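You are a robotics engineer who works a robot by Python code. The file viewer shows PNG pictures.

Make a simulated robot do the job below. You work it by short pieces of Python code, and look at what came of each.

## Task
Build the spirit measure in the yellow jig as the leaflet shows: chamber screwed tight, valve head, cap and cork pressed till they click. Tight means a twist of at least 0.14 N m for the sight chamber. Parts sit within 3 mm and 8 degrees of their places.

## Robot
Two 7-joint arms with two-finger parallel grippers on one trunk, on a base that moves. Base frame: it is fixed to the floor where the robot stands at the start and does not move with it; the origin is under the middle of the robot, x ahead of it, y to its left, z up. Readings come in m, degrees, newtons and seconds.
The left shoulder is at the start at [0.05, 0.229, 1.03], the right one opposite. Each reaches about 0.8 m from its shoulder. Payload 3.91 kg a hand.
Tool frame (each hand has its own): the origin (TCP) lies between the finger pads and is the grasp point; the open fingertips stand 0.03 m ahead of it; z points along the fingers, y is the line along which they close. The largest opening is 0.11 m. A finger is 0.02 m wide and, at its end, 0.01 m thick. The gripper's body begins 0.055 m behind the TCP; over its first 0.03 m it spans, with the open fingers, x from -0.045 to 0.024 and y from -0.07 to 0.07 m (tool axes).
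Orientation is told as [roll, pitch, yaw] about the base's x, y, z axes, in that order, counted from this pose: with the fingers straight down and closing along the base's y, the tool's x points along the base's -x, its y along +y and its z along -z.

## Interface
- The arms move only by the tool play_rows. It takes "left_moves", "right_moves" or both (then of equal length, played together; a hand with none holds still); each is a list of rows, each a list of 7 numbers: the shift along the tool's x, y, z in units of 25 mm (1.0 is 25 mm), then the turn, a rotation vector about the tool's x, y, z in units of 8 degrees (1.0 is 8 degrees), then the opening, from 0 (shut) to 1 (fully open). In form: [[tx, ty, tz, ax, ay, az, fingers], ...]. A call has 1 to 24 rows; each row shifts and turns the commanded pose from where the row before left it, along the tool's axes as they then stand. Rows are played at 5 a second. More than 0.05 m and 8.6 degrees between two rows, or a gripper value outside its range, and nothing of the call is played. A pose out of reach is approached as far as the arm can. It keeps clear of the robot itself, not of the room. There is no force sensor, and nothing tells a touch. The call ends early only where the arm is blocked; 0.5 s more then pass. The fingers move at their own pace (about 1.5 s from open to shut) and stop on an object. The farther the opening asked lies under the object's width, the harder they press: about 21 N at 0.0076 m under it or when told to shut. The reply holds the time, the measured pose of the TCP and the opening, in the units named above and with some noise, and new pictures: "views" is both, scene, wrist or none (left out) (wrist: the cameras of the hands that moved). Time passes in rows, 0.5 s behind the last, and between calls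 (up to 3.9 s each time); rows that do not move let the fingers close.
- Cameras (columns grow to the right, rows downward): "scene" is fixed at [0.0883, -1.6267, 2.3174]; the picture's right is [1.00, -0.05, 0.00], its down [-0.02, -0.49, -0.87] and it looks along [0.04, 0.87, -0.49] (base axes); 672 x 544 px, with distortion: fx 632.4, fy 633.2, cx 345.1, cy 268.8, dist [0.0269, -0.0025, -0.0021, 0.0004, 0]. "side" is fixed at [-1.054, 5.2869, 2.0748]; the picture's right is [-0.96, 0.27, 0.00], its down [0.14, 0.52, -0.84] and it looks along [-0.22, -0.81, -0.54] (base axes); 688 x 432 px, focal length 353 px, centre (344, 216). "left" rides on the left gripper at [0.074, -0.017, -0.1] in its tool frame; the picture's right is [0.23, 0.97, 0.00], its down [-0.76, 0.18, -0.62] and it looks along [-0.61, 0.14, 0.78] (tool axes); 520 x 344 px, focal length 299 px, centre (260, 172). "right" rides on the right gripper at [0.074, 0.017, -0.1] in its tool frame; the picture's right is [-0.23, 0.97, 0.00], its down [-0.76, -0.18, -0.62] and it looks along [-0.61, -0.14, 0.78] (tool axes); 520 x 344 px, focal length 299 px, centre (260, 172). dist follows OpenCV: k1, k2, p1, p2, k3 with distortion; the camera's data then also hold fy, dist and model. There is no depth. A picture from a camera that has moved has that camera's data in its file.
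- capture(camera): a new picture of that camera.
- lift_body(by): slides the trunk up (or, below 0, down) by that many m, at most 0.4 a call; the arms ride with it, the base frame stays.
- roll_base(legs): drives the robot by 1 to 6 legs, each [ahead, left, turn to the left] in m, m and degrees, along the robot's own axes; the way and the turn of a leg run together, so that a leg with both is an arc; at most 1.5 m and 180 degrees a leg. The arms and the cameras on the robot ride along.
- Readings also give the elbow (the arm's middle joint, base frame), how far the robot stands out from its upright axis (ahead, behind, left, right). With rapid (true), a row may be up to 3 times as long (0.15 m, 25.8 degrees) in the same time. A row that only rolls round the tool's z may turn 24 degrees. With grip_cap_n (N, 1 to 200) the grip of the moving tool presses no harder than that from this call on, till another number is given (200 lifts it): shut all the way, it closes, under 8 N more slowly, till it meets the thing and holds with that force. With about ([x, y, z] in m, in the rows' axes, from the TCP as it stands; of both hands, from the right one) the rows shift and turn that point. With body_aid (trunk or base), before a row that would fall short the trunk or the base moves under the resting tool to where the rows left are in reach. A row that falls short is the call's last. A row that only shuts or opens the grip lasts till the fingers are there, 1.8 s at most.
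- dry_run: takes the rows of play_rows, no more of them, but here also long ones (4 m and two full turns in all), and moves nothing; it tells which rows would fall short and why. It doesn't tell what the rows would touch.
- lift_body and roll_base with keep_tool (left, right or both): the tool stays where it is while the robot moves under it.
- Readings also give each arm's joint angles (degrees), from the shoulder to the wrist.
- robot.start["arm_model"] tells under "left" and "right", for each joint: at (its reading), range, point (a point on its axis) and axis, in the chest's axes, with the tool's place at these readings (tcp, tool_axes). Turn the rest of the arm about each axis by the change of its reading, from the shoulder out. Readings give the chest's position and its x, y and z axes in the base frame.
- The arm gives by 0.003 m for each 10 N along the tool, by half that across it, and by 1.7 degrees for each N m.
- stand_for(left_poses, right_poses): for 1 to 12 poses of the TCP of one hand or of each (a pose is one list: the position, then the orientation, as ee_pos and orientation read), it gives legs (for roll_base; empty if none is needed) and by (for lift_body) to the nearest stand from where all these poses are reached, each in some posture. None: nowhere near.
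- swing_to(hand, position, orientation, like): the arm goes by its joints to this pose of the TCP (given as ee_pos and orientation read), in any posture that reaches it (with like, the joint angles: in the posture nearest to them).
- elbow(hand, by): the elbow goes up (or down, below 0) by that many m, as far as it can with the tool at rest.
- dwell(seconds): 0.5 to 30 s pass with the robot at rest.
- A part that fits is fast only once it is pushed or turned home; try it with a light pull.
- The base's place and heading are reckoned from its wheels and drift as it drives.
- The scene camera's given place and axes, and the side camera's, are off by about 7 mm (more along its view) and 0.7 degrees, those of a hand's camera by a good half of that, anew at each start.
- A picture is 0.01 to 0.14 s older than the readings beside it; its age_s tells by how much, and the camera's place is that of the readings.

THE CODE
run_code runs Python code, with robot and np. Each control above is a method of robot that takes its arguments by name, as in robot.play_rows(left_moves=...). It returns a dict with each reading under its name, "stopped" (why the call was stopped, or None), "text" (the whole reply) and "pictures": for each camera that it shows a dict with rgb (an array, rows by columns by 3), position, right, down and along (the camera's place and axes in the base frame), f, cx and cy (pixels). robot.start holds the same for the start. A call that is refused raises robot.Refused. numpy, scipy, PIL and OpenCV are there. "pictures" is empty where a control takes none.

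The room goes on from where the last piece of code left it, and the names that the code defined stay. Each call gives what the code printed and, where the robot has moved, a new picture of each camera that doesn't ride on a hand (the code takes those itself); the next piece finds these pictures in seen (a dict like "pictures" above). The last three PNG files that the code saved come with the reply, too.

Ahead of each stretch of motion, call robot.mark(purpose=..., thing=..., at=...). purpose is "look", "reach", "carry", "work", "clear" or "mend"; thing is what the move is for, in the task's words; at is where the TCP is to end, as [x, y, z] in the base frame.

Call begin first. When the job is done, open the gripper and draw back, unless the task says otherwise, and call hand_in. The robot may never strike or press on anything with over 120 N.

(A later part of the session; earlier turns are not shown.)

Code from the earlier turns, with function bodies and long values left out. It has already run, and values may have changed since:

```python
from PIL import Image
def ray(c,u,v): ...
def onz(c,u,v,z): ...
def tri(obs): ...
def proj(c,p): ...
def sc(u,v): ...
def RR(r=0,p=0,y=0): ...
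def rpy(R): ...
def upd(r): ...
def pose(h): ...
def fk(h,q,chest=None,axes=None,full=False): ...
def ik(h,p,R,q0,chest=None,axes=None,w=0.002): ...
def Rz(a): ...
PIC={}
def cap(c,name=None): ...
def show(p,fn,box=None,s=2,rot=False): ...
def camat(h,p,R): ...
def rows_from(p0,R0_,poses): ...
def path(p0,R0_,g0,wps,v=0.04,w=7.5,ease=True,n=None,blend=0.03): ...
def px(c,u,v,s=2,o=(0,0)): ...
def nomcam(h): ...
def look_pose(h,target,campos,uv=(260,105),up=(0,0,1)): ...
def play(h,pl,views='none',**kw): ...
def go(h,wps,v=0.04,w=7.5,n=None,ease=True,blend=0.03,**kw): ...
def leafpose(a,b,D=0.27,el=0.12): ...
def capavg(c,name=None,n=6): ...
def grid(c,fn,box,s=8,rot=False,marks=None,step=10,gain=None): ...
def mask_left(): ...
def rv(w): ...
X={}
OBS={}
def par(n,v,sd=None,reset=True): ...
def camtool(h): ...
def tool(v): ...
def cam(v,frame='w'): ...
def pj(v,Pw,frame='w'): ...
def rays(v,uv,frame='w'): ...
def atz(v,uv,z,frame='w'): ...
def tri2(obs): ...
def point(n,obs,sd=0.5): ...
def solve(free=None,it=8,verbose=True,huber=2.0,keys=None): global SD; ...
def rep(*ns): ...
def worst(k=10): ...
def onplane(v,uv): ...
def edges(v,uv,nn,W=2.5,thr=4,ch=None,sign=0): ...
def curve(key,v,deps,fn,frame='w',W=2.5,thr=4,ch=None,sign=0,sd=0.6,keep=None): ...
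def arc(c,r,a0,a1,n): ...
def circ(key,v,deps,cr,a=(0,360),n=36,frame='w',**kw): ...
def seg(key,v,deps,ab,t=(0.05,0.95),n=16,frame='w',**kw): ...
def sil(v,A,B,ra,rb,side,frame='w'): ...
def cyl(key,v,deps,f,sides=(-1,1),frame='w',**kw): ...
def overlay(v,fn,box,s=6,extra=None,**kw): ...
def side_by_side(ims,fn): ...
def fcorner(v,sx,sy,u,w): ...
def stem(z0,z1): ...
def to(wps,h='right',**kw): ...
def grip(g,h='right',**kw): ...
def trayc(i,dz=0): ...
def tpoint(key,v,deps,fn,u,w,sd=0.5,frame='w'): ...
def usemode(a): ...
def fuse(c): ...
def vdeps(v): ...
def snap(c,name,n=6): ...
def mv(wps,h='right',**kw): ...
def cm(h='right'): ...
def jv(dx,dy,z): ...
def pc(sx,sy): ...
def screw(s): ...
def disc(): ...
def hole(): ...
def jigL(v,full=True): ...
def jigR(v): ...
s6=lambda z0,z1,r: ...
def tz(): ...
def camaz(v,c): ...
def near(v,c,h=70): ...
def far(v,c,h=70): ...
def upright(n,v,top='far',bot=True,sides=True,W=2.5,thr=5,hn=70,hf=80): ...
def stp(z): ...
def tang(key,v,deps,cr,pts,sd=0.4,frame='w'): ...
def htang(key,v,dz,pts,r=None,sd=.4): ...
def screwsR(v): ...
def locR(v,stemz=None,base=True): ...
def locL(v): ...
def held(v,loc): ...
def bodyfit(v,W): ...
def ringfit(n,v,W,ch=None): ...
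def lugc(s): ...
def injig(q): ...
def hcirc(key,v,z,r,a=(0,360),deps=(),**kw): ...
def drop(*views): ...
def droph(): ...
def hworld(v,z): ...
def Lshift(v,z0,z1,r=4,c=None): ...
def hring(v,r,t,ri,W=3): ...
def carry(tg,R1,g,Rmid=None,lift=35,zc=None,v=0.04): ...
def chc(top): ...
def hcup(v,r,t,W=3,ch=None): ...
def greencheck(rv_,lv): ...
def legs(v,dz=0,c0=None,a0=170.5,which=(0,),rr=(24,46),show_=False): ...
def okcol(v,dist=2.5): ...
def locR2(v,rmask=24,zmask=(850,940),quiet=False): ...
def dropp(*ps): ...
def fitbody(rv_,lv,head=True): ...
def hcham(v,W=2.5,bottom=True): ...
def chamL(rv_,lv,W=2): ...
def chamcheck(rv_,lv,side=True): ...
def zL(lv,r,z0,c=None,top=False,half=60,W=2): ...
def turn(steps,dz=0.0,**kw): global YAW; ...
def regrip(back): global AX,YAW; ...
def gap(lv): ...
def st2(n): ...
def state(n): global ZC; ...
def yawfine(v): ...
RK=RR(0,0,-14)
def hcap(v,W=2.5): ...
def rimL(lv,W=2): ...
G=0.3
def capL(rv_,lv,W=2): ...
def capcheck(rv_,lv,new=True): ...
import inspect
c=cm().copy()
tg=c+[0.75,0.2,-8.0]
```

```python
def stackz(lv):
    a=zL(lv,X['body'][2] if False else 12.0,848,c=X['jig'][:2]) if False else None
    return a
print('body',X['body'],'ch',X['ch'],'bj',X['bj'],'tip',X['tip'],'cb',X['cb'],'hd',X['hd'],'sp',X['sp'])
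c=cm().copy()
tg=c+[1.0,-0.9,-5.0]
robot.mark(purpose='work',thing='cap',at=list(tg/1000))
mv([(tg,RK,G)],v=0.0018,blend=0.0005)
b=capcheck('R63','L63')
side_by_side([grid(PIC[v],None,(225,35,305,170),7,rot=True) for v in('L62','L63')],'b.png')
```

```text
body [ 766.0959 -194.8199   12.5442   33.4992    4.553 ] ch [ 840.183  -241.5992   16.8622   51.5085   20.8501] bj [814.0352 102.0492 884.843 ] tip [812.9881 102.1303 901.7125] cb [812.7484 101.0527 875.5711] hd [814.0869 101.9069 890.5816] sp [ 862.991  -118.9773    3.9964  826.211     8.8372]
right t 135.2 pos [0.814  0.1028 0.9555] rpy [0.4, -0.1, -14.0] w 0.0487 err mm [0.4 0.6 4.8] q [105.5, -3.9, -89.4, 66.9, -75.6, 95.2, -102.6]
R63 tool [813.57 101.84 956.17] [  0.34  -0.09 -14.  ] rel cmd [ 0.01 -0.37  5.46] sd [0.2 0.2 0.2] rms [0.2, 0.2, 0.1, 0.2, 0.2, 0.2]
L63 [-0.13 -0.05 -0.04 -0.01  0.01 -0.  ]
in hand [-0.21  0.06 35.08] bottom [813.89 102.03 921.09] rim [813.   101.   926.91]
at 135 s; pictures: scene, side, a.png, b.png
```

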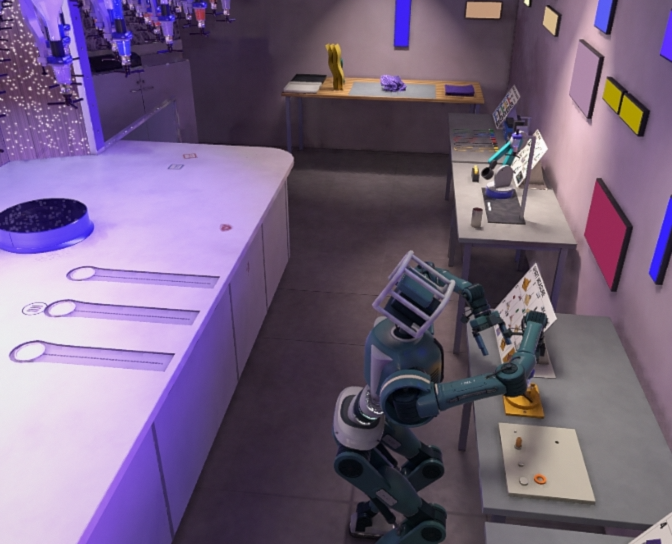

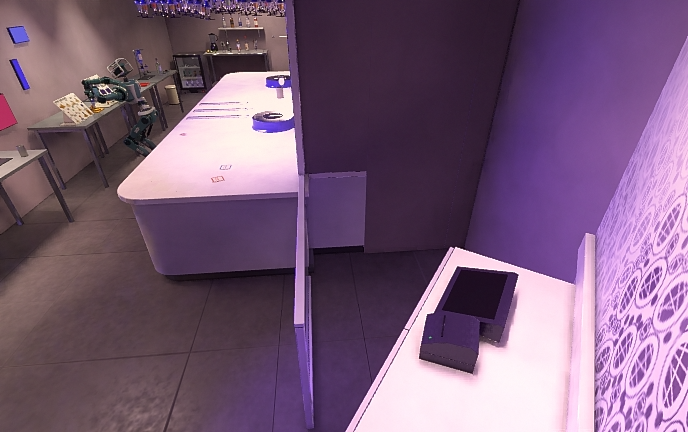

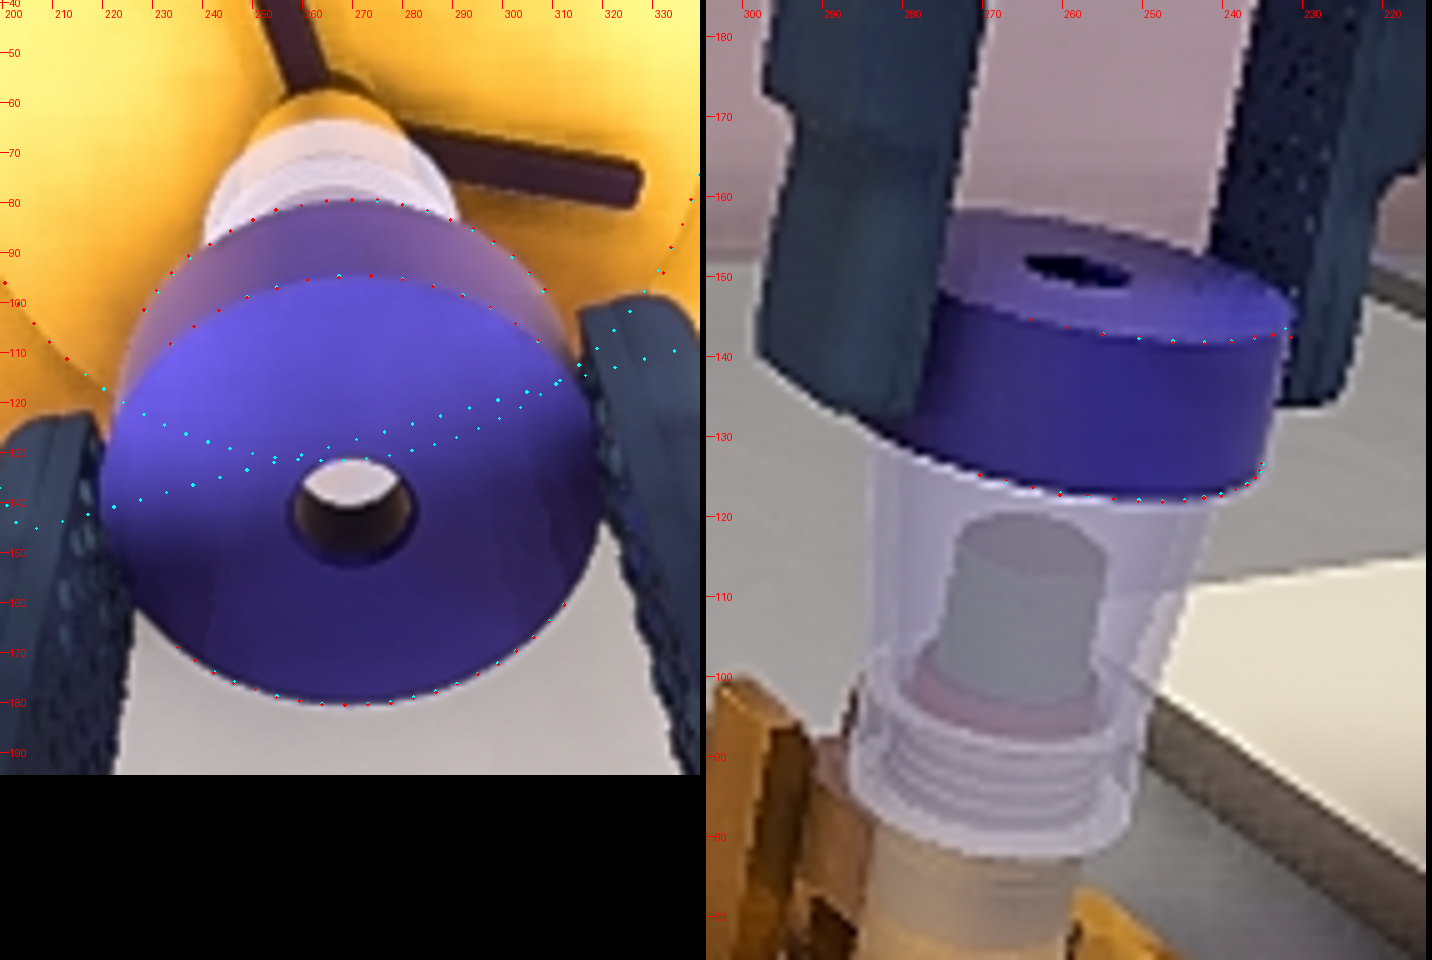

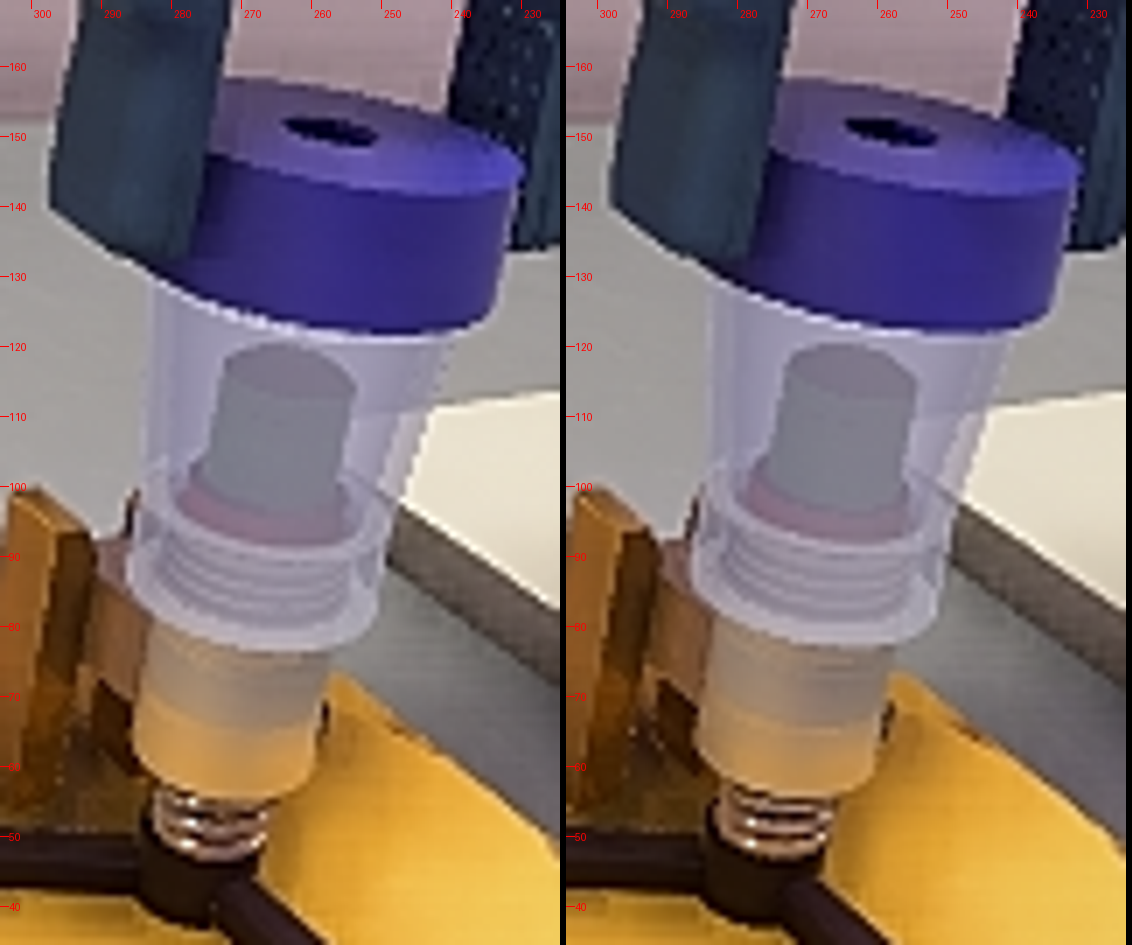

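```python
c=cm().copy()
tg=c+[0,0,-4.0]
robot.mark(purpose='work',thing='cap',at=list(tg/1000))
mv([(tg,RK,G)],v=0.0018,blend=0.0005)
b=capcheck('R64','L64')
side_by_side([grid(PIC[v],None,(225,35,305,170),7,rot=True) for v in('L63','L64')],'a.png')
```

```text
right t 136.1 pos [0.8135 0.1021 0.9546] rpy [0.3, -0.3, -14.0] w 0.0487 err mm [-0.1 -0.1  7.9] q [105.4, -3.8, -89.5, 67.4, -75.8, 95.1, -102.3]
R64 tool [812.88 101.2  955.31] [  0.32  -0.29 -14.01] rel cmd [-0.68 -1.    8.61] sd [0.2 0.2 0.2] rms [0.2, 0.2, 0.1, 0.2, 0.1, 0.2]
L64 [-0.17 -0.26  0.16 -0.02  0.   -0.02]
in hand [-0.27  0.06 34.98] bottom [813.38 101.34 920.33] rim [813.   101.   926.91]
at 136 s; pictures: scene, side, a.png
```

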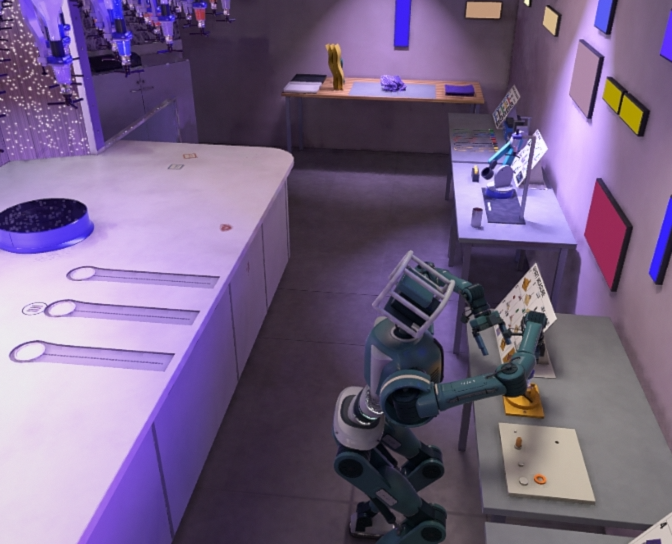

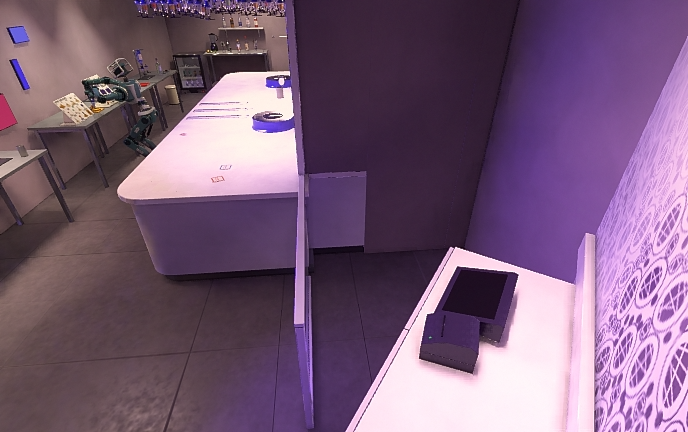

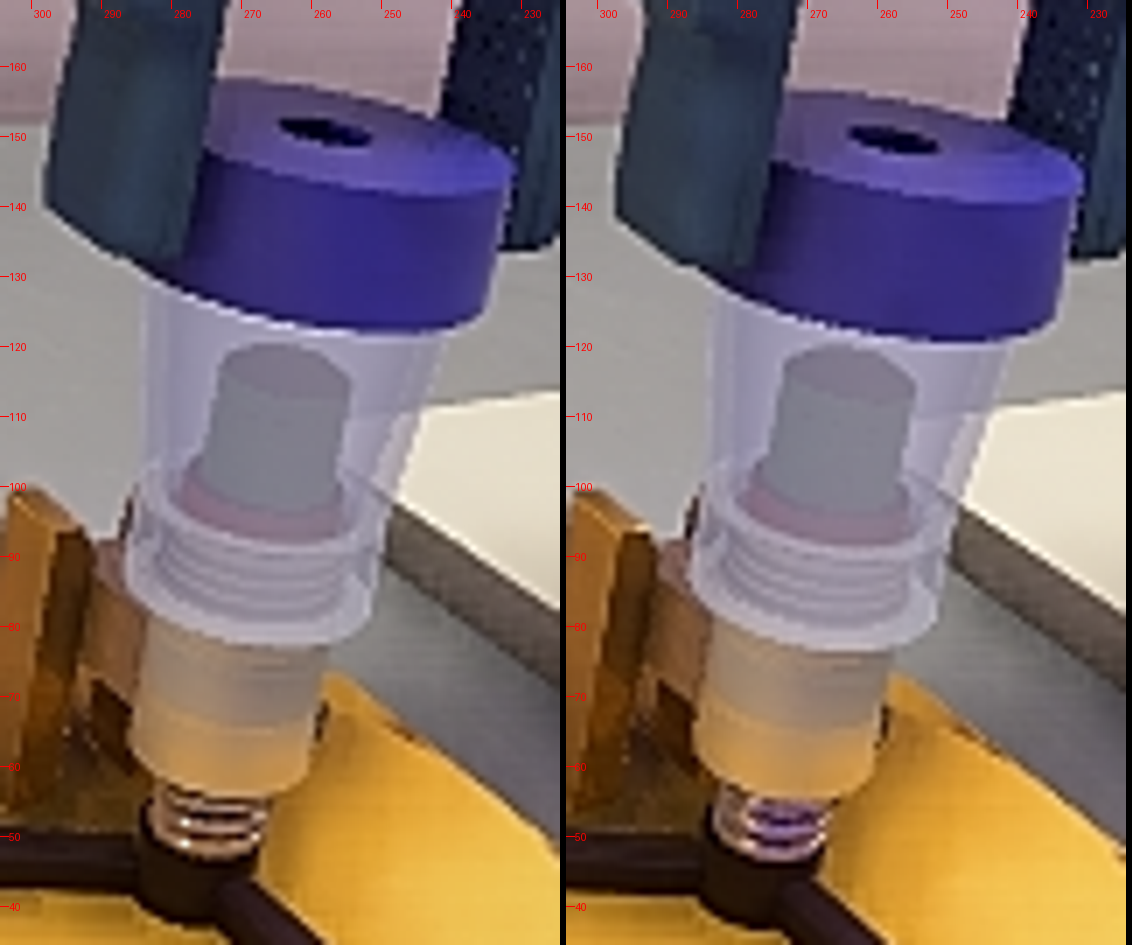

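```python
c=cm().copy()
tg=c+[0.3,0.4,-3.0]
robot.mark(purpose='work',thing='cap',at=list(tg/1000))
mv([(tg,RK,G)],v=0.0018,blend=0.0005)
b=capcheck('R65','L65')
side_by_side([grid(PIC[v],None,(225,35,305,170),7,rot=True) for v in('L64','L65')],'a.png')
```

```text
right t 136.9 pos [0.8134 0.103  0.9545] rpy [0.3, -0.2, -14.2] w 0.049 err mm [-0.5  0.4 10.8] q [105.3, -3.8, -89.5, 67.3, -75.8, 94.9, -102.2]
R65 tool [812.95 101.83 954.44] [  0.29  -0.32 -14.16] rel cmd [-0.91 -0.78 10.73] sd [0.2  0.19 0.2 ] rms [0.2, 0.3, 0.1, 0.3, 0.2, 0.1]
L65 [-0.24 -0.27  0.1  -0.02  0.01 -0.02]
in hand [-0.39  0.04 34.22] bottom [813.57 101.89 920.22] rim [813.   101.   926.91]
at 137 s; pictures: scene, side, a.png
```

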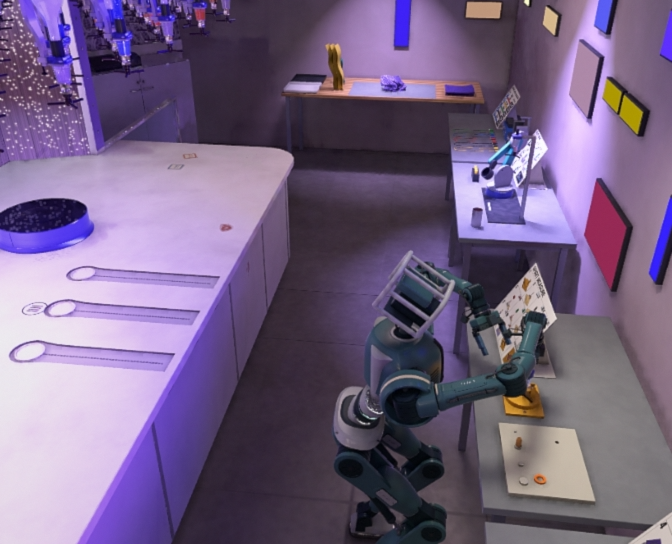

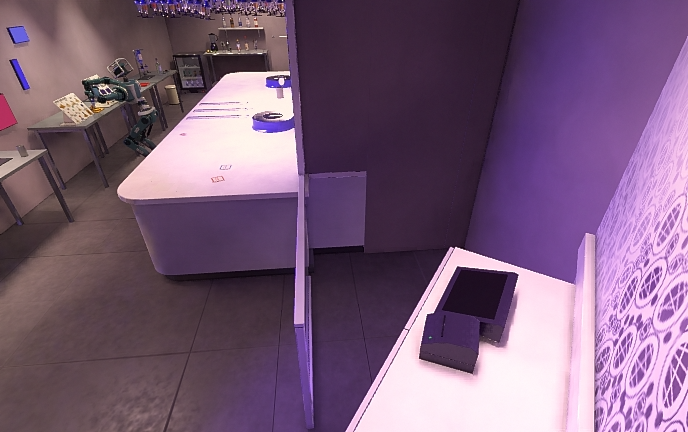

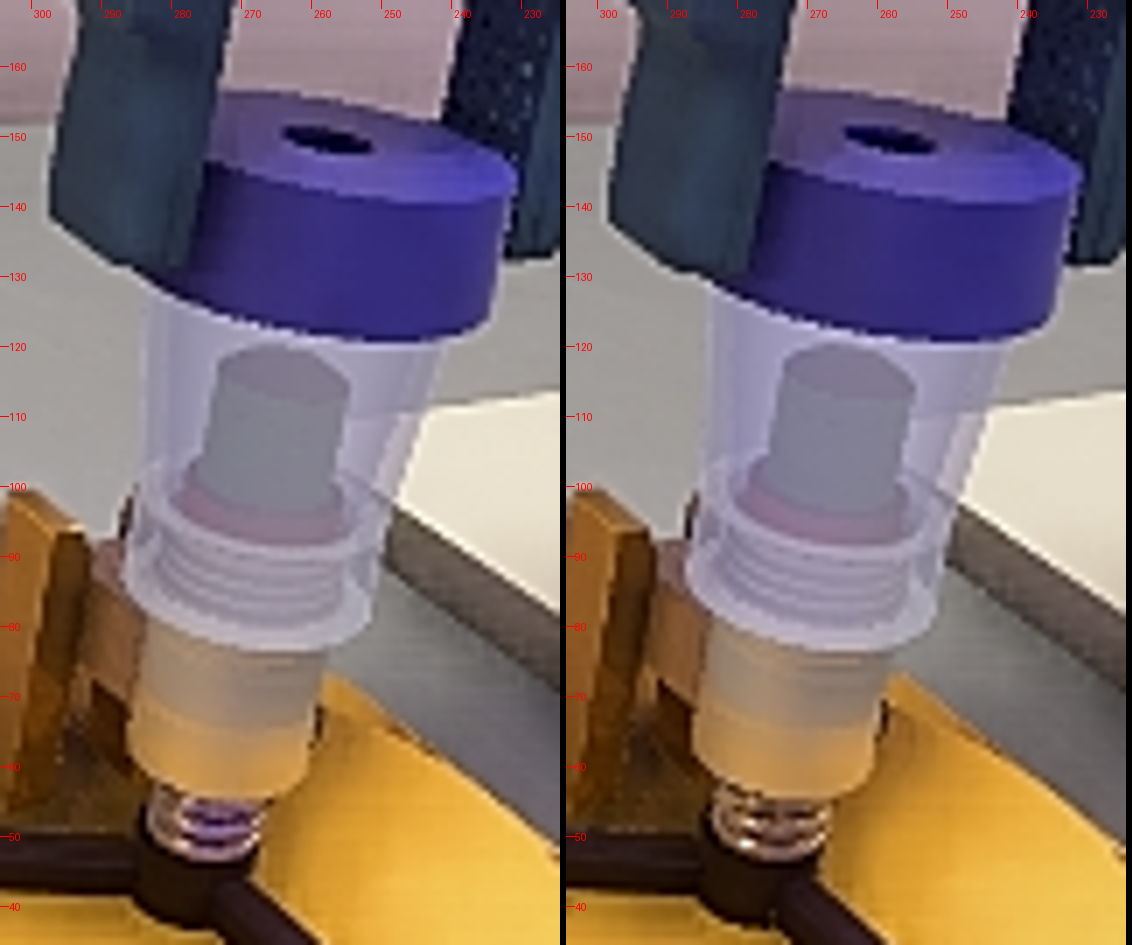

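```python
c=cm().copy()
tg=c.copy();tg[2]=957.0
robot.mark(purpose='work',thing='cap',at=list(tg/1000))
mv([(tg,RK,G)],v=0.0035,blend=0.0005)
b=capcheck('R66','L66')
side_by_side([grid(PIC[v],None,(225,25,305,170),7,rot=True) for v in('L65','L66')],'a.png')
```

```text
right t 138.4 pos [0.8139 0.1026 0.9573] rpy [0.1, 0.0, -14.0] w 0.0488 err mm [ 0.  -0.   0.3] q [105.6, -4.0, -89.3, 66.8, -75.4, 95.6, -102.6]
R66 tool [813.42 101.49 957.32] [  0.14  -0.03 -14.02] rel cmd [-0.44 -1.11  0.32] sd [0.2 0.2 0.2] rms [0.2, 0.2, 0.1, 0.3, 0.2, 0.2]
L66 [ 0.13 -0.02  0.14 -0.01 -0.01  0.01]
in hand [-0.34  0.08 33.82] bottom [813.81 101.57 923.5 ] rim [813.   101.   926.91]
at 138 s; pictures: scene, side, a.png
```

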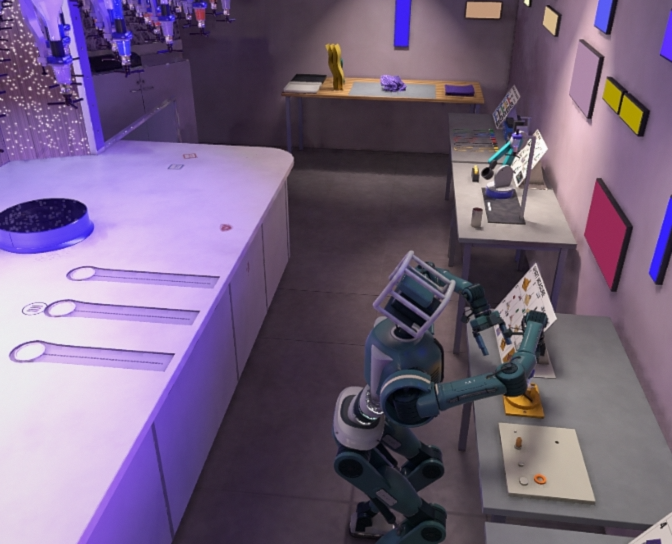

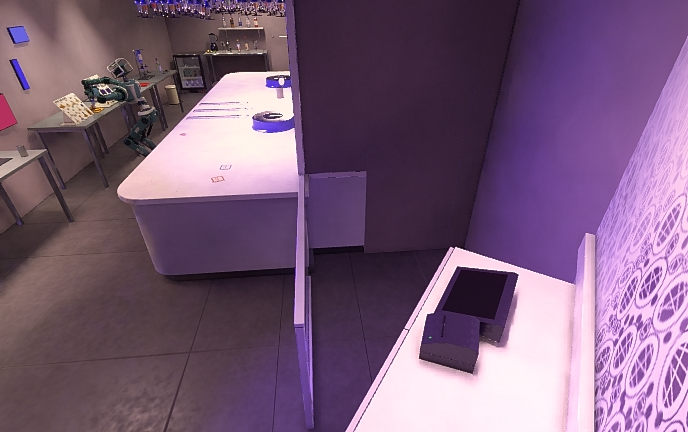

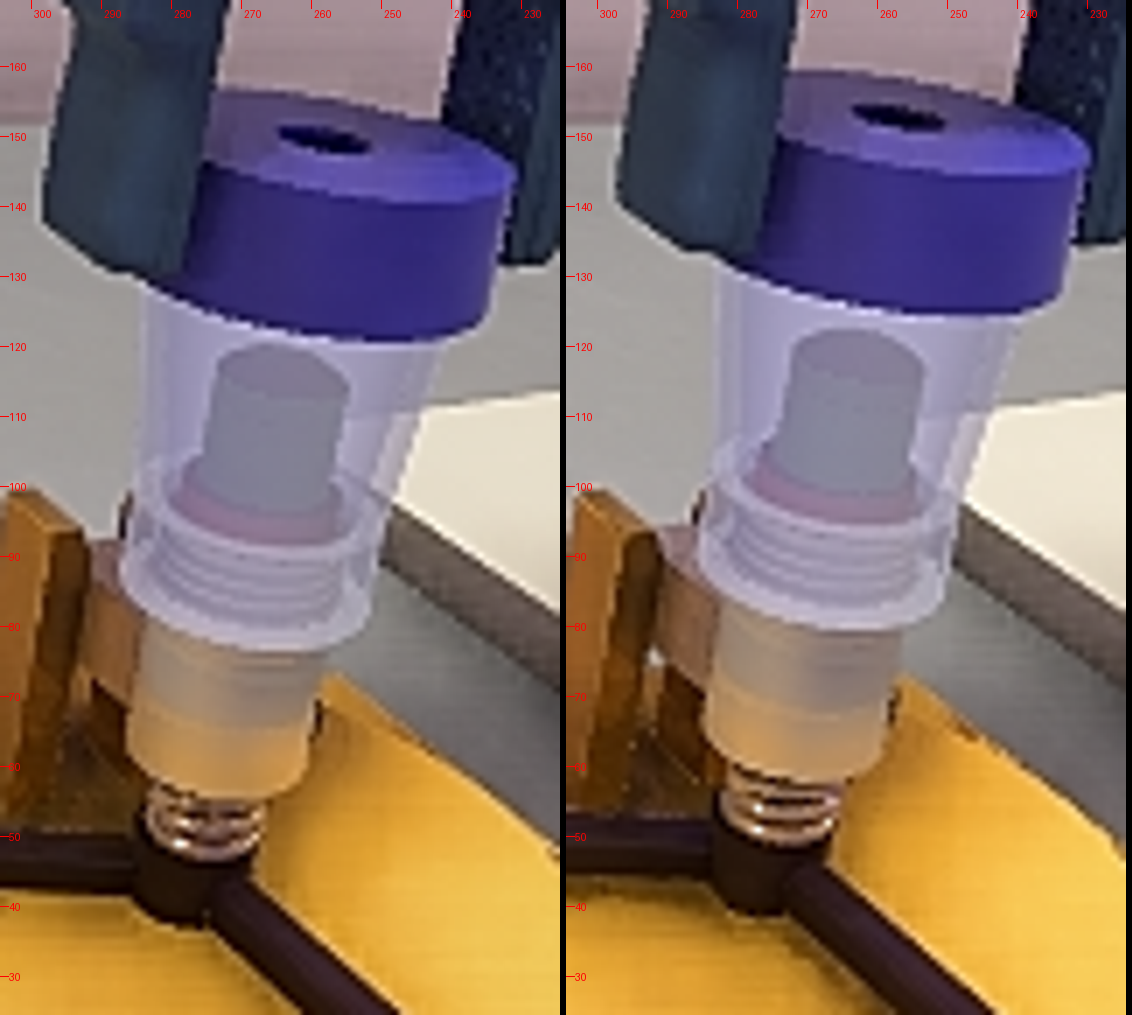

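```python
for v,dz,c0 in(('R63',0,[813.9,102.0]),('R65',0,[813.6,101.9]),('R66',2.5,[813.8,101.6]),('L65',0,[813.6,101.9]),('L66',2.5,[813.8,101.6])):
    print(v,[legs(v,dz,np.array(c0),which=w) for w in((0,),(2,),(0,2))])
side_by_side([grid(PIC['R66'],None,(190,0,370,110),5),grid(PIC['L66'],None,(225,0,345,100),6,rot=True)],'a.png')
```

```text
R63 [np.float64(174.0), np.float64(175.25), np.float64(174.5)]
R65 [np.float64(173.75), np.float64(175.0), np.float64(174.25)]
R66 [np.float64(173.75), np.float64(175.25), np.float64(174.25)]
L65 [np.float64(177.0), np.float64(182.5), np.float64(178.25)]
L66 [np.float64(177.25), np.float64(183.75), np.float64(177.5)]
at 138 s; pictures: a.png
```

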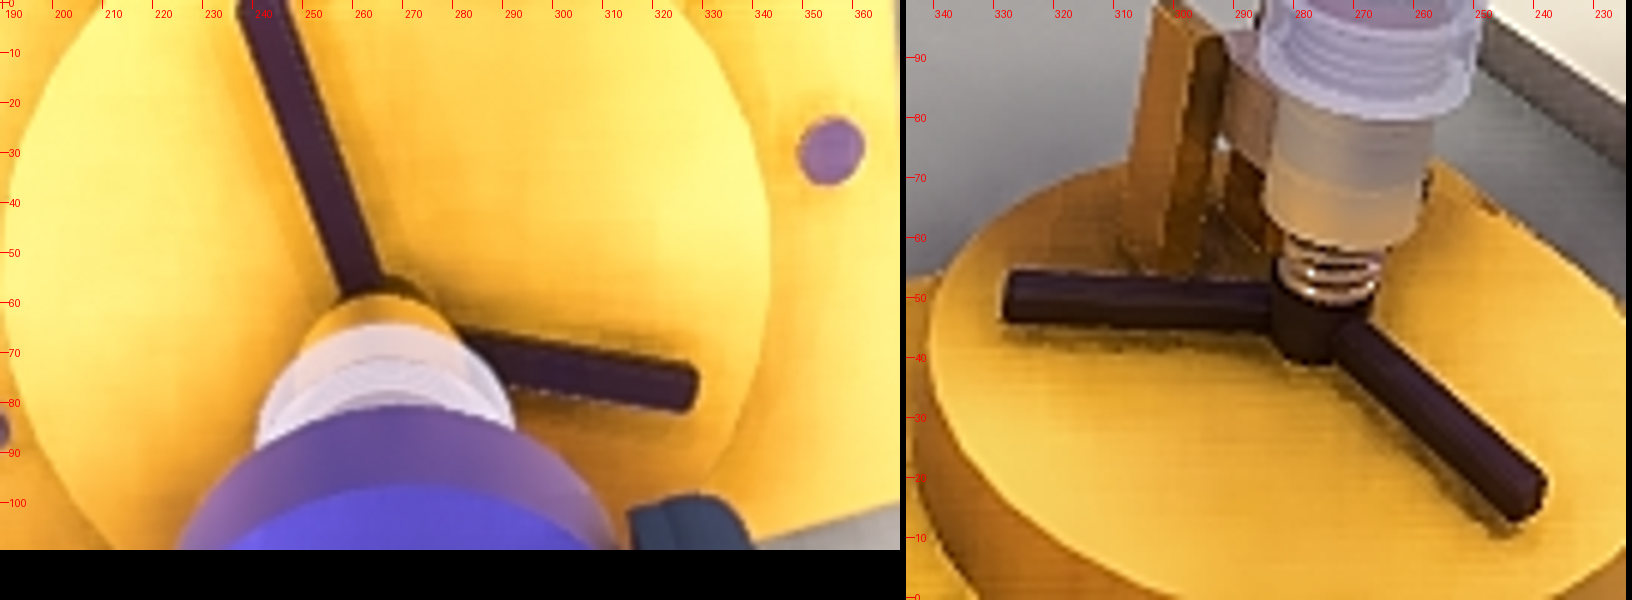

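```python
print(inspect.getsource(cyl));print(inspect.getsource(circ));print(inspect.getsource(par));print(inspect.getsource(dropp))
print(X['sp'],X.get('sp6'))
```

```text
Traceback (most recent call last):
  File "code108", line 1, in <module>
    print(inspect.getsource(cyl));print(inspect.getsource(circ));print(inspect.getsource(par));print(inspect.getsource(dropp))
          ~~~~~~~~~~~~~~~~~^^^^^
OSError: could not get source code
at 138 s; pictures: none, as the robot has not moved
```

```python
def legfit(rv_,lv,dz=0,a0=174,c0=None,show=True):
    dropp('lg')
    c0=X['jig'][:2] if c0 is None else c0
    par('lg',[c0[0],c0[1],X['jig'][2]+4+dz,a0,3.6],[2,2,2,10,1])
    def leg(k,r0,r1):
        x,y,z,a,r=X['lg'];t=np.radians(a+120*k);e=np.array([np.cos(t),np.sin(t),0])
        return (np.array([x,y,z])+r0*e,np.array([x,y,z])+r1*e,r,r)
    for W in(5,3,2):
        if rv_:
            cyl('lg0',rv_,['lg'],lambda:leg(0,16,42),n=12,W=W,thr=15)
            cyl('lg2',rv_,['lg'],lambda:leg(2,26,44),n=10,W=W,thr=15)
        cyl('lg0',lv,['lg'],lambda:leg(0,16,44),n=12,W=W,thr=15)
        cyl('lg2',lv,['lg'],lambda:leg(2,16,44),n=12,W=W,thr=15)
        solve(free=['lg'],verbose=False)
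    print('legs',X['lg'].round(2),'sd',SD['lg'].round(2),'jig',X['jig'].round(2),[(k,round(float(np.sqrt(np.mean(o[1]()**2))),2)) for k,o in OBS.items() if 'lg' in o[0]])
    if show: side_by_side(([overlay(rv_,None,(190,0,370,110),5)] if rv_ else [])+[overlay(lv,None,(225,0,345,100),6,rot=True)],'a.png')
    dropp('lg')
legfit('R63','L63');legfit('R65','L65');legfit('R66','L66',2.5)
```

```text
legs [812.86 101.89 833.   173.51   3.74] sd [0.5  0.2  0.13 0.46 0.05] jig [813.61 101.94 829.17  59.51   5.68] [(('lg0-1', 'R63'), 0.57), (('lg01', 'R63'), 0.53), (('lg2-1', 'R63'), 0.32), (('lg21', 'R63'), 0.29), (('lg0-1', 'L63'), 0.52), (('lg01', 'L63'), 0.43), (('lg2-1', 'L63'), 0.44), (('lg21', 'L63'), 0.5)]
legs [812.69 101.92 832.98 173.44   3.73] sd [0.5  0.2  0.13 0.46 0.05] jig [813.61 101.94 829.17  59.51   5.68] [(('lg0-1', 'R65'), 0.57), (('lg01', 'R65'), 0.53), (('lg2-1', 'R65'), 0.31), (('lg21', 'R65'), 0.22), (('lg0-1', 'L65'), 0.49), (('lg01', 'L65'), 0.4), (('lg2-1', 'L65'), 0.41), (('lg21', 'L65'), 0.43)]
legs [812.79 101.72 835.58 173.68   3.7 ] sd [0.51 0.2  0.13 0.47 0.05] jig [813.61 101.94 829.17  59.51   5.68] [(('lg0-1', 'R66'), 0.57), (('lg01', 'R66'), 0.47), (('lg2-1', 'R66'), 0.35), (('lg21', 'R66'), 0.34), (('lg0-1', 'L66'), 0.54), (('lg01', 'L66'), 0.31), (('lg2-1', 'L66'), 0.45), (('lg21', 'L66'), 0.47)]
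at 138 s; pictures: a.png
```

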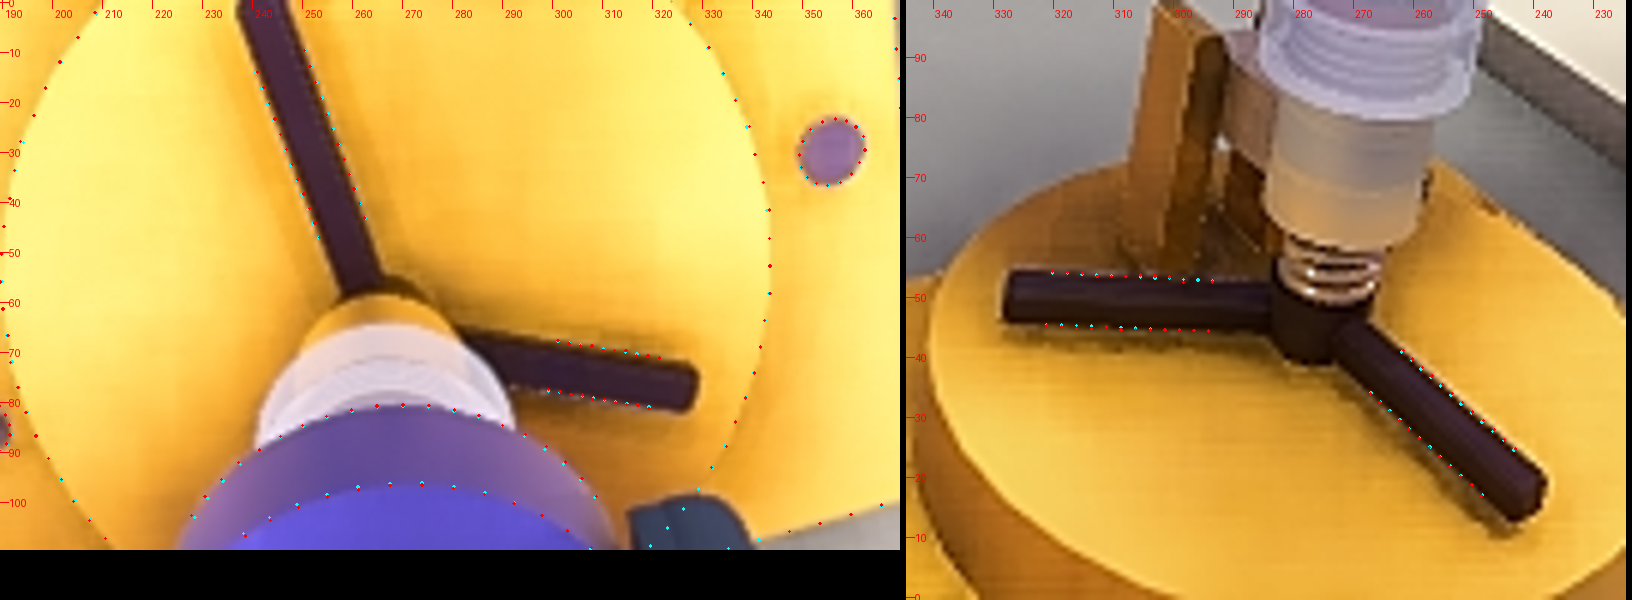

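```python
ck=np.array([728.6,-137.6,835.])
ims=[]
for v in PIC:
    if v[0] in'RL' and 'v_'+v in X:
        try:
            o,_=cam(v);uv=pj(v,ck)[0];d=np.linalg.norm(o-ck)
            if 10<uv[0]<510 and 5<uv[1]<260 and (v[0]=='R' or v in('L1','L2','L3','L61')): print(v,uv.round(),round(d),round(camaz(v,ck)),'el',round(np.degrees(np.arcsin((o[2]-ck[2])/d))))
        except Exception as e: print(v,e)
```

```text
R1 [351.  25.] 424 -149 el 71
R1b [350.  25.] 424 -149 el 71
L2 [112.  72.] 482 100 el 20
R2 [319.  12.] 291 -158 el 76
L3 [112.  72.] 482 100 el 21
R9 [479.  64.] 202 -137 el 51
R20 [246.  18.] 141 147 el 79
R21 [241.  29.] 123 143 el 77
R22 [240.  28.] 121 142 el 77
R51 [137. 252.] 386 80 el 34
R58 [147. 104.] 182 113 el 58
R59 [131. 130.] 155 113 el 53
L61 [112.  72.] 481 100 el 21
at 138 s; pictures: none, as the robot has not moved
```

```python
def crop(v,P,hw=40,s=5,**kw):
    u,w=pj(v,P)[0].astype(int);box=(max(u-hw,0),max(w-hw,0),min(u+hw,520),min(w+hw,344));return grid(PIC[v],None,box,s,**kw)
side_by_side([crop('R58',ck,40,6),crop('R59',ck,45,5),crop('R9',ck,40,6)],'a.png')
side_by_side([crop('R21',ck,45,5),crop('L61',ck,24,10,rot=True),crop('R2',ck,24,10),crop('R1b',ck,24,8)],'b.png')
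for k in['leaf1','leaf2','leaf3','leaf4']: pass
side_by_side([Image.fromarray(PIC[k]['rgb']).rotate(180).resize((780,516)) for k in('leaf2','leaf3')],'c.png')
```

```text
at 138 s; pictures: a.png, b.png, c.png
```

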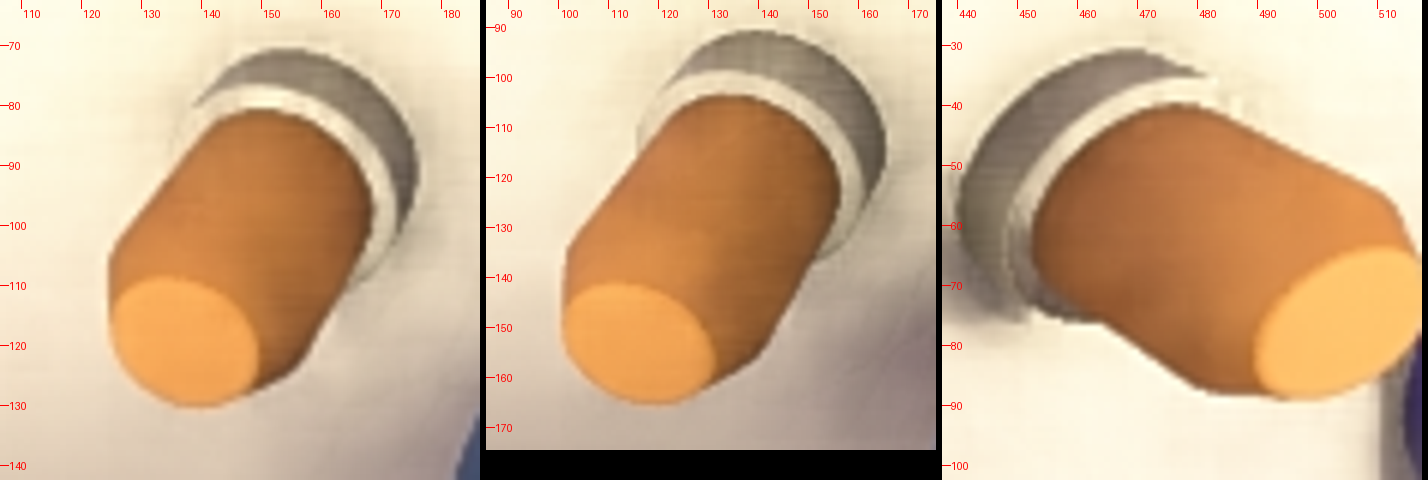

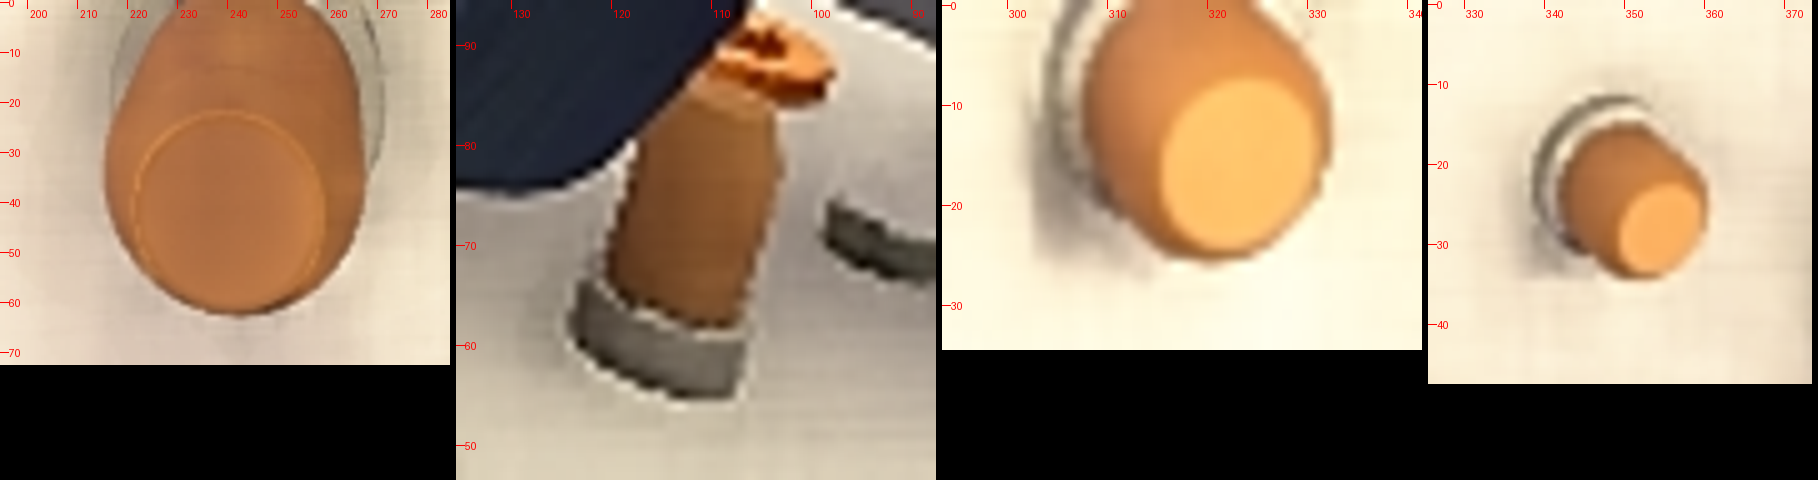

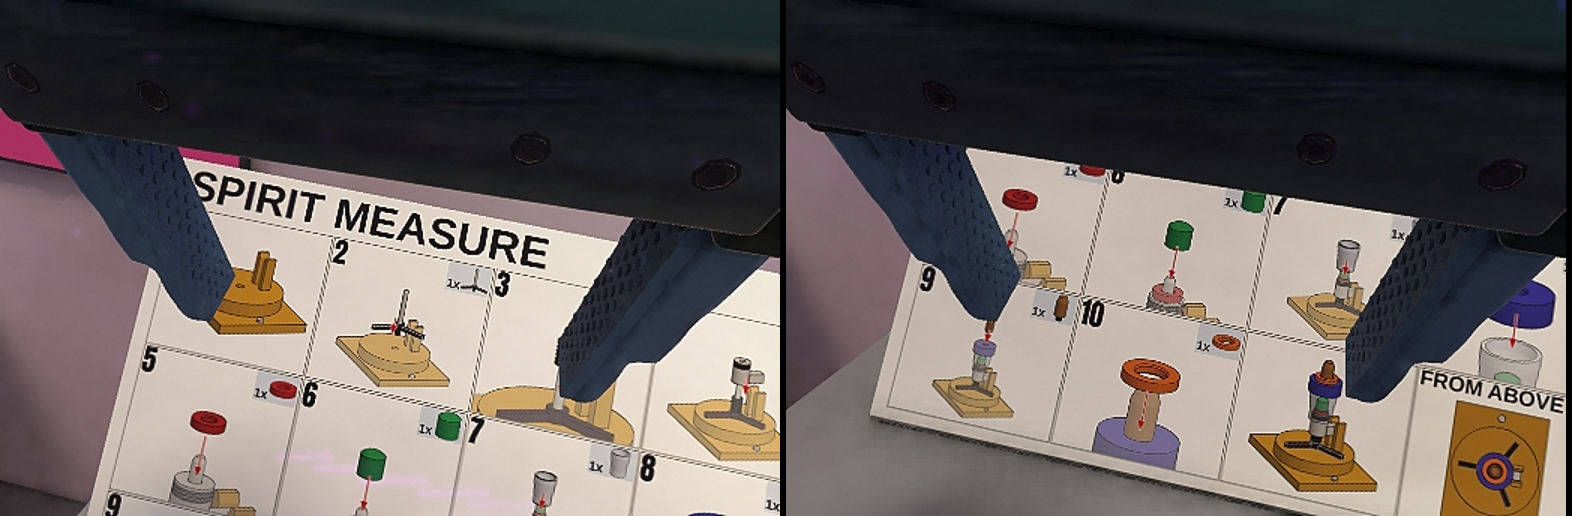

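```python
VS_=['R58','R59','R9','R21','R2','R1b']
# start values from the top face's centre
obs={'R58':(137.2,119.5),'R59':(115.8,153.3),'R21':(240.5,41),'R2':(323.2,15.8),'R1b':(354.2,28)}
par('ckt',[728,-137,858],[10,10,10])
for v,(u,w) in obs.items(): tpoint('ckt',v,['ckt'],lambda:X['ckt'],u,w)
solve(free=['ckt'],verbose=False);print(X['ckt'],SD['ckt'],[(k,o[1]().round(1)) for k,o in OBS.items() if 'ckt' in o[0]]);dropp('ckt')
dropp('ck');par('ck',[*X['ckt'][:2],9.8,X['ckt'][2],6.2,X['ckt'][2]-10],[2,2,1,3,1,3]);par('hol',[12.5,7],[2,3])
def corkfit(v,W,top=True,sides=True,hold=True):
    k=lambda:X['ck']
    if top: circ('ckt',v,['ck'],lambda:(k()[0],k()[1],k()[3],k()[4]),n=24,W=W,thr=8)
    if sides: cyl('cks',v,['ck'],lambda:([k()[0],k()[1],tz()+X['hol'][1]+6],[k()[0],k()[1],k()[5]-3],k()[2],k()[2]),n=8,W=W,thr=10)
    if hold:
        circ('holb',v,['ck','hol','tray'],lambda:(k()[0],k()[1],tz(),X['hol'][0]),a=near(v,k(),55),n=12,W=W,thr=10)
        circ('holt',v,['ck','hol','tray'],lambda:(k()[0],k()[1],tz()+X['hol'][1],X['hol'][0]),a=near(v,k(),50),n=12,W=min(W,2),thr=10)
for W in(4,2.5,2):
    corkfit('R58',W);corkfit('R59',W);corkfit('R9',W,top=False);corkfit('R2',min(W,2.5),sides=False,hold=False);corkfit('R1b',min(W,2),sides=False,hold=False);corkfit('R21',W,sides=False,hold=False)
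    solve(free=['ck','hol'],verbose=False)
print(X['ck'].round(2),SD['ck'].round(2),X['hol'],[(k,round(float(np.sqrt(np.mean(o[1]()**2))),1)) for k,o in OBS.items() if 'ck' in o[0]])
def ocrop(v,P,hw=40,s=5,**kw):
    u,w=pj(v,P)[0].astype(int);box=(max(u-hw,0),max(w-hw,0),min(u+hw,520),min(w+hw,344));return overlay(v,None,box,s,**kw)
side_by_side([ocrop('R58',ck,40,6),ocrop('R59',ck,45,5),ocrop('R9',ck,40,6),ocrop('R21',ck,45,4)],'a.png')
```

```text
[ 728.0231 -136.521   855.2336] [0.1366 0.1721 0.3759] [(('ckt', 'R58'), array([-1.1,  0.1])), (('ckt', 'R59'), array([ 0.8, -0.7])), (('ckt', 'R21'), array([-0.6,  0.8])), (('ckt', 'R2'), array([ 0.8, -0.5])), (('ckt', 'R1b'), array([ 1.8, -0.2]))]
no edge holb R59
[ 728.48 -136.92    8.88  855.07    6.29  845.24] [0.04 0.04 0.04 0.12 0.04 3.  ] [10.7957  0.0426] [(('ckt', 'R58'), 0.9), (('cks-1', 'R58'), 0.4), (('cks1', 'R58'), 0.4), (('holb', 'R58'), 0.4), (('holt', 'R58'), 0.5), (('ckt', 'R59'), 0.5), (('cks-1', 'R59'), 0.8), (('cks1', 'R59'), 0.8), (('holt', 'R59'), 0.7), (('cks-1', 'R9'), 0.2), (('cks1', 'R9'), 0.4), (('holb', 'R9'), 0.2), (('holt', 'R9'), 0.3), (('ckt', 'R2'), 0.8), (('ckt', 'R1b'), 0.6), (('ckt', 'R21'), 1.2), (('holb', 'R59'), 0.8)]
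Traceback (most recent call last):
  File "code113", line 21, in <module>
    side_by_side([ocrop('R58',ck,40,6),ocrop('R59',ck,45,5),ocrop('R9',ck,40,6),ocrop('R21',ck,45,4)],'a.png')
                  ~~~~~^^^^^^^^^^^^^^^
  File "code113", line 20, in ocrop
    u,w=pj(v,P)[0].astype(int);box=(max(u-hw,0),max(w-hw,0),min(u+hw,520),min(w+hw,344));return overlay(v,None,box,s,**kw)
                                                                                                ~~~~~~~^^^^^^^^^^^^^^^^^^^
  File "code94", line 10, in <lambda>
    circ('capt','R58',['cap','tray'],lambda:(b()[0],b()[1],tz()+b()[3],b()[2]),a=far('R58',b(),70),n=24,W=W,thr=15)
                                             ~^^
TypeError: 'numpy.ndarray' object is not callable
at 138 s; pictures: none, as the robot has not moved
```

```python
dropp('cap')
for k in [k for k in OBS if 'hol' in OBS[k][0]]: OBS.pop(k)
par('hol',[11,8],[2,3])
for W in(3,2):
    corkfit('R58',W);corkfit('R59',W);corkfit('R9',W,top=False)
    solve(free=['ck','hol'],verbose=False)
print(X['ck'].round(2),X['hol'])
side_by_side([ocrop('R58',ck,40,6),ocrop('R59',ck,45,5),ocrop('R9',ck,40,6),ocrop('R21',ck,45,4)],'a.png')
```

```text
[ 728.49 -136.94    8.91  855.04    6.29  845.24] [10.7935  9.4133]
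at 138 s; pictures: a.png
```

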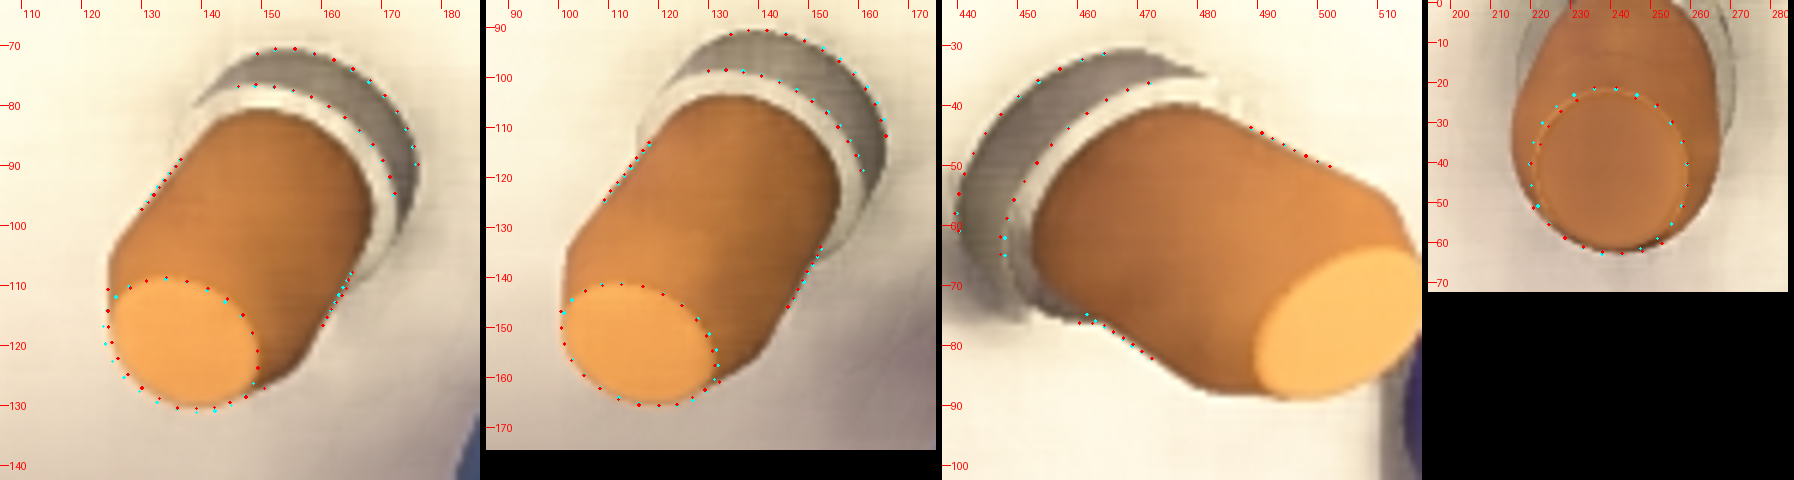

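```python
CK=X['ck'].copy()
par('zz',[845],[5])
tang('sh','R59',['zz'],lambda:(CK[0],CK[1],X['zz'][0],CK[2]),[(101.6,134),(139.5,156)]);tang('sh','R9',['zz'],lambda:(CK[0],CK[1],X['zz'][0],CK[2]),[(512,55.5),(479.5,87)])
for v,pts in(('R59',[(101.6,134),(139.5,156)]),('R9',[(512,55.5),(479.5,87)]),('R58',[(124.5,104),(156,123)])):
    for p in pts:
        zs=np.arange(835,856,.1);d=[np.hypot(*(atz(v,np.array([p],float),z)[0][:2]-CK[:2])) for z in zs];print(v,p,zs[np.argmin(d)].round(1),round(min(d),2))
dropp('zz');par('zz',[824.5],[5])
for v in('R58','R59','R9'): circ('zb',v,['zz'],lambda:(CK[0],CK[1],X['zz'][0],CK[2]),a=near(v,CK,60),n=12,W=2,thr=15)
solve(free=['zz'],verbose=False);print('body foot',X['zz']);dropp('zz')
og=np.array([757.8,-274.1,820.])
for v in PIC:
    if v[0] in'R' and 'v_'+v in X:
        o,_=cam(v);uv=pj(v,og)[0];d=np.linalg.norm(o-og)
        if 10<uv[0]<510 and 5<uv[1]<240 : print(v,uv.round(),round(d),round(camaz(v,og)),'el',round(np.degrees(np.arcsin((o[2]-og[2])/d))))
```

```text
R59 (101.6, 134) 849.7 9.01
R59 (139.5, 156) 849.9 8.35
R9 (512, 55.5) 849.1 8.73
R9 (479.5, 87) 847.9 8.78
R58 (124.5, 104) 849.7 8.94
R58 (156, 123) 848.9 8.53
body foot [825.3627]
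R1 [256.  81.] 446 156 el 69
R1b [256.  81.] 446 157 el 69
R2 [197.  92.] 331 131 el 64
R9 [259. 166.] 218 157 el 53
R10 [254. 195.] 194 156 el 47
R14 [225. 185.] 237 97 el 49
R15 [224. 216.] 211 98 el 43
R20 [ 65. 154.] 222 109 el 44
R21 [ 48. 171.] 211 109 el 40
R22 [ 45. 172.] 209 108 el 39
R58 [ 40. 200.] 289 106 el 36
R59 [ 17. 230.] 271 106 el 31
at 138 s; pictures: none, as the robot has not moved
```

```python
side_by_side([crop(v,og,hw,s) for v,hw,s in(('R2',25,7),('R9',35,5),('R10',40,5),('R14',35,5),('R20',35,5))],'a.png')
```

```text
at 138 s; pictures: a.png
```

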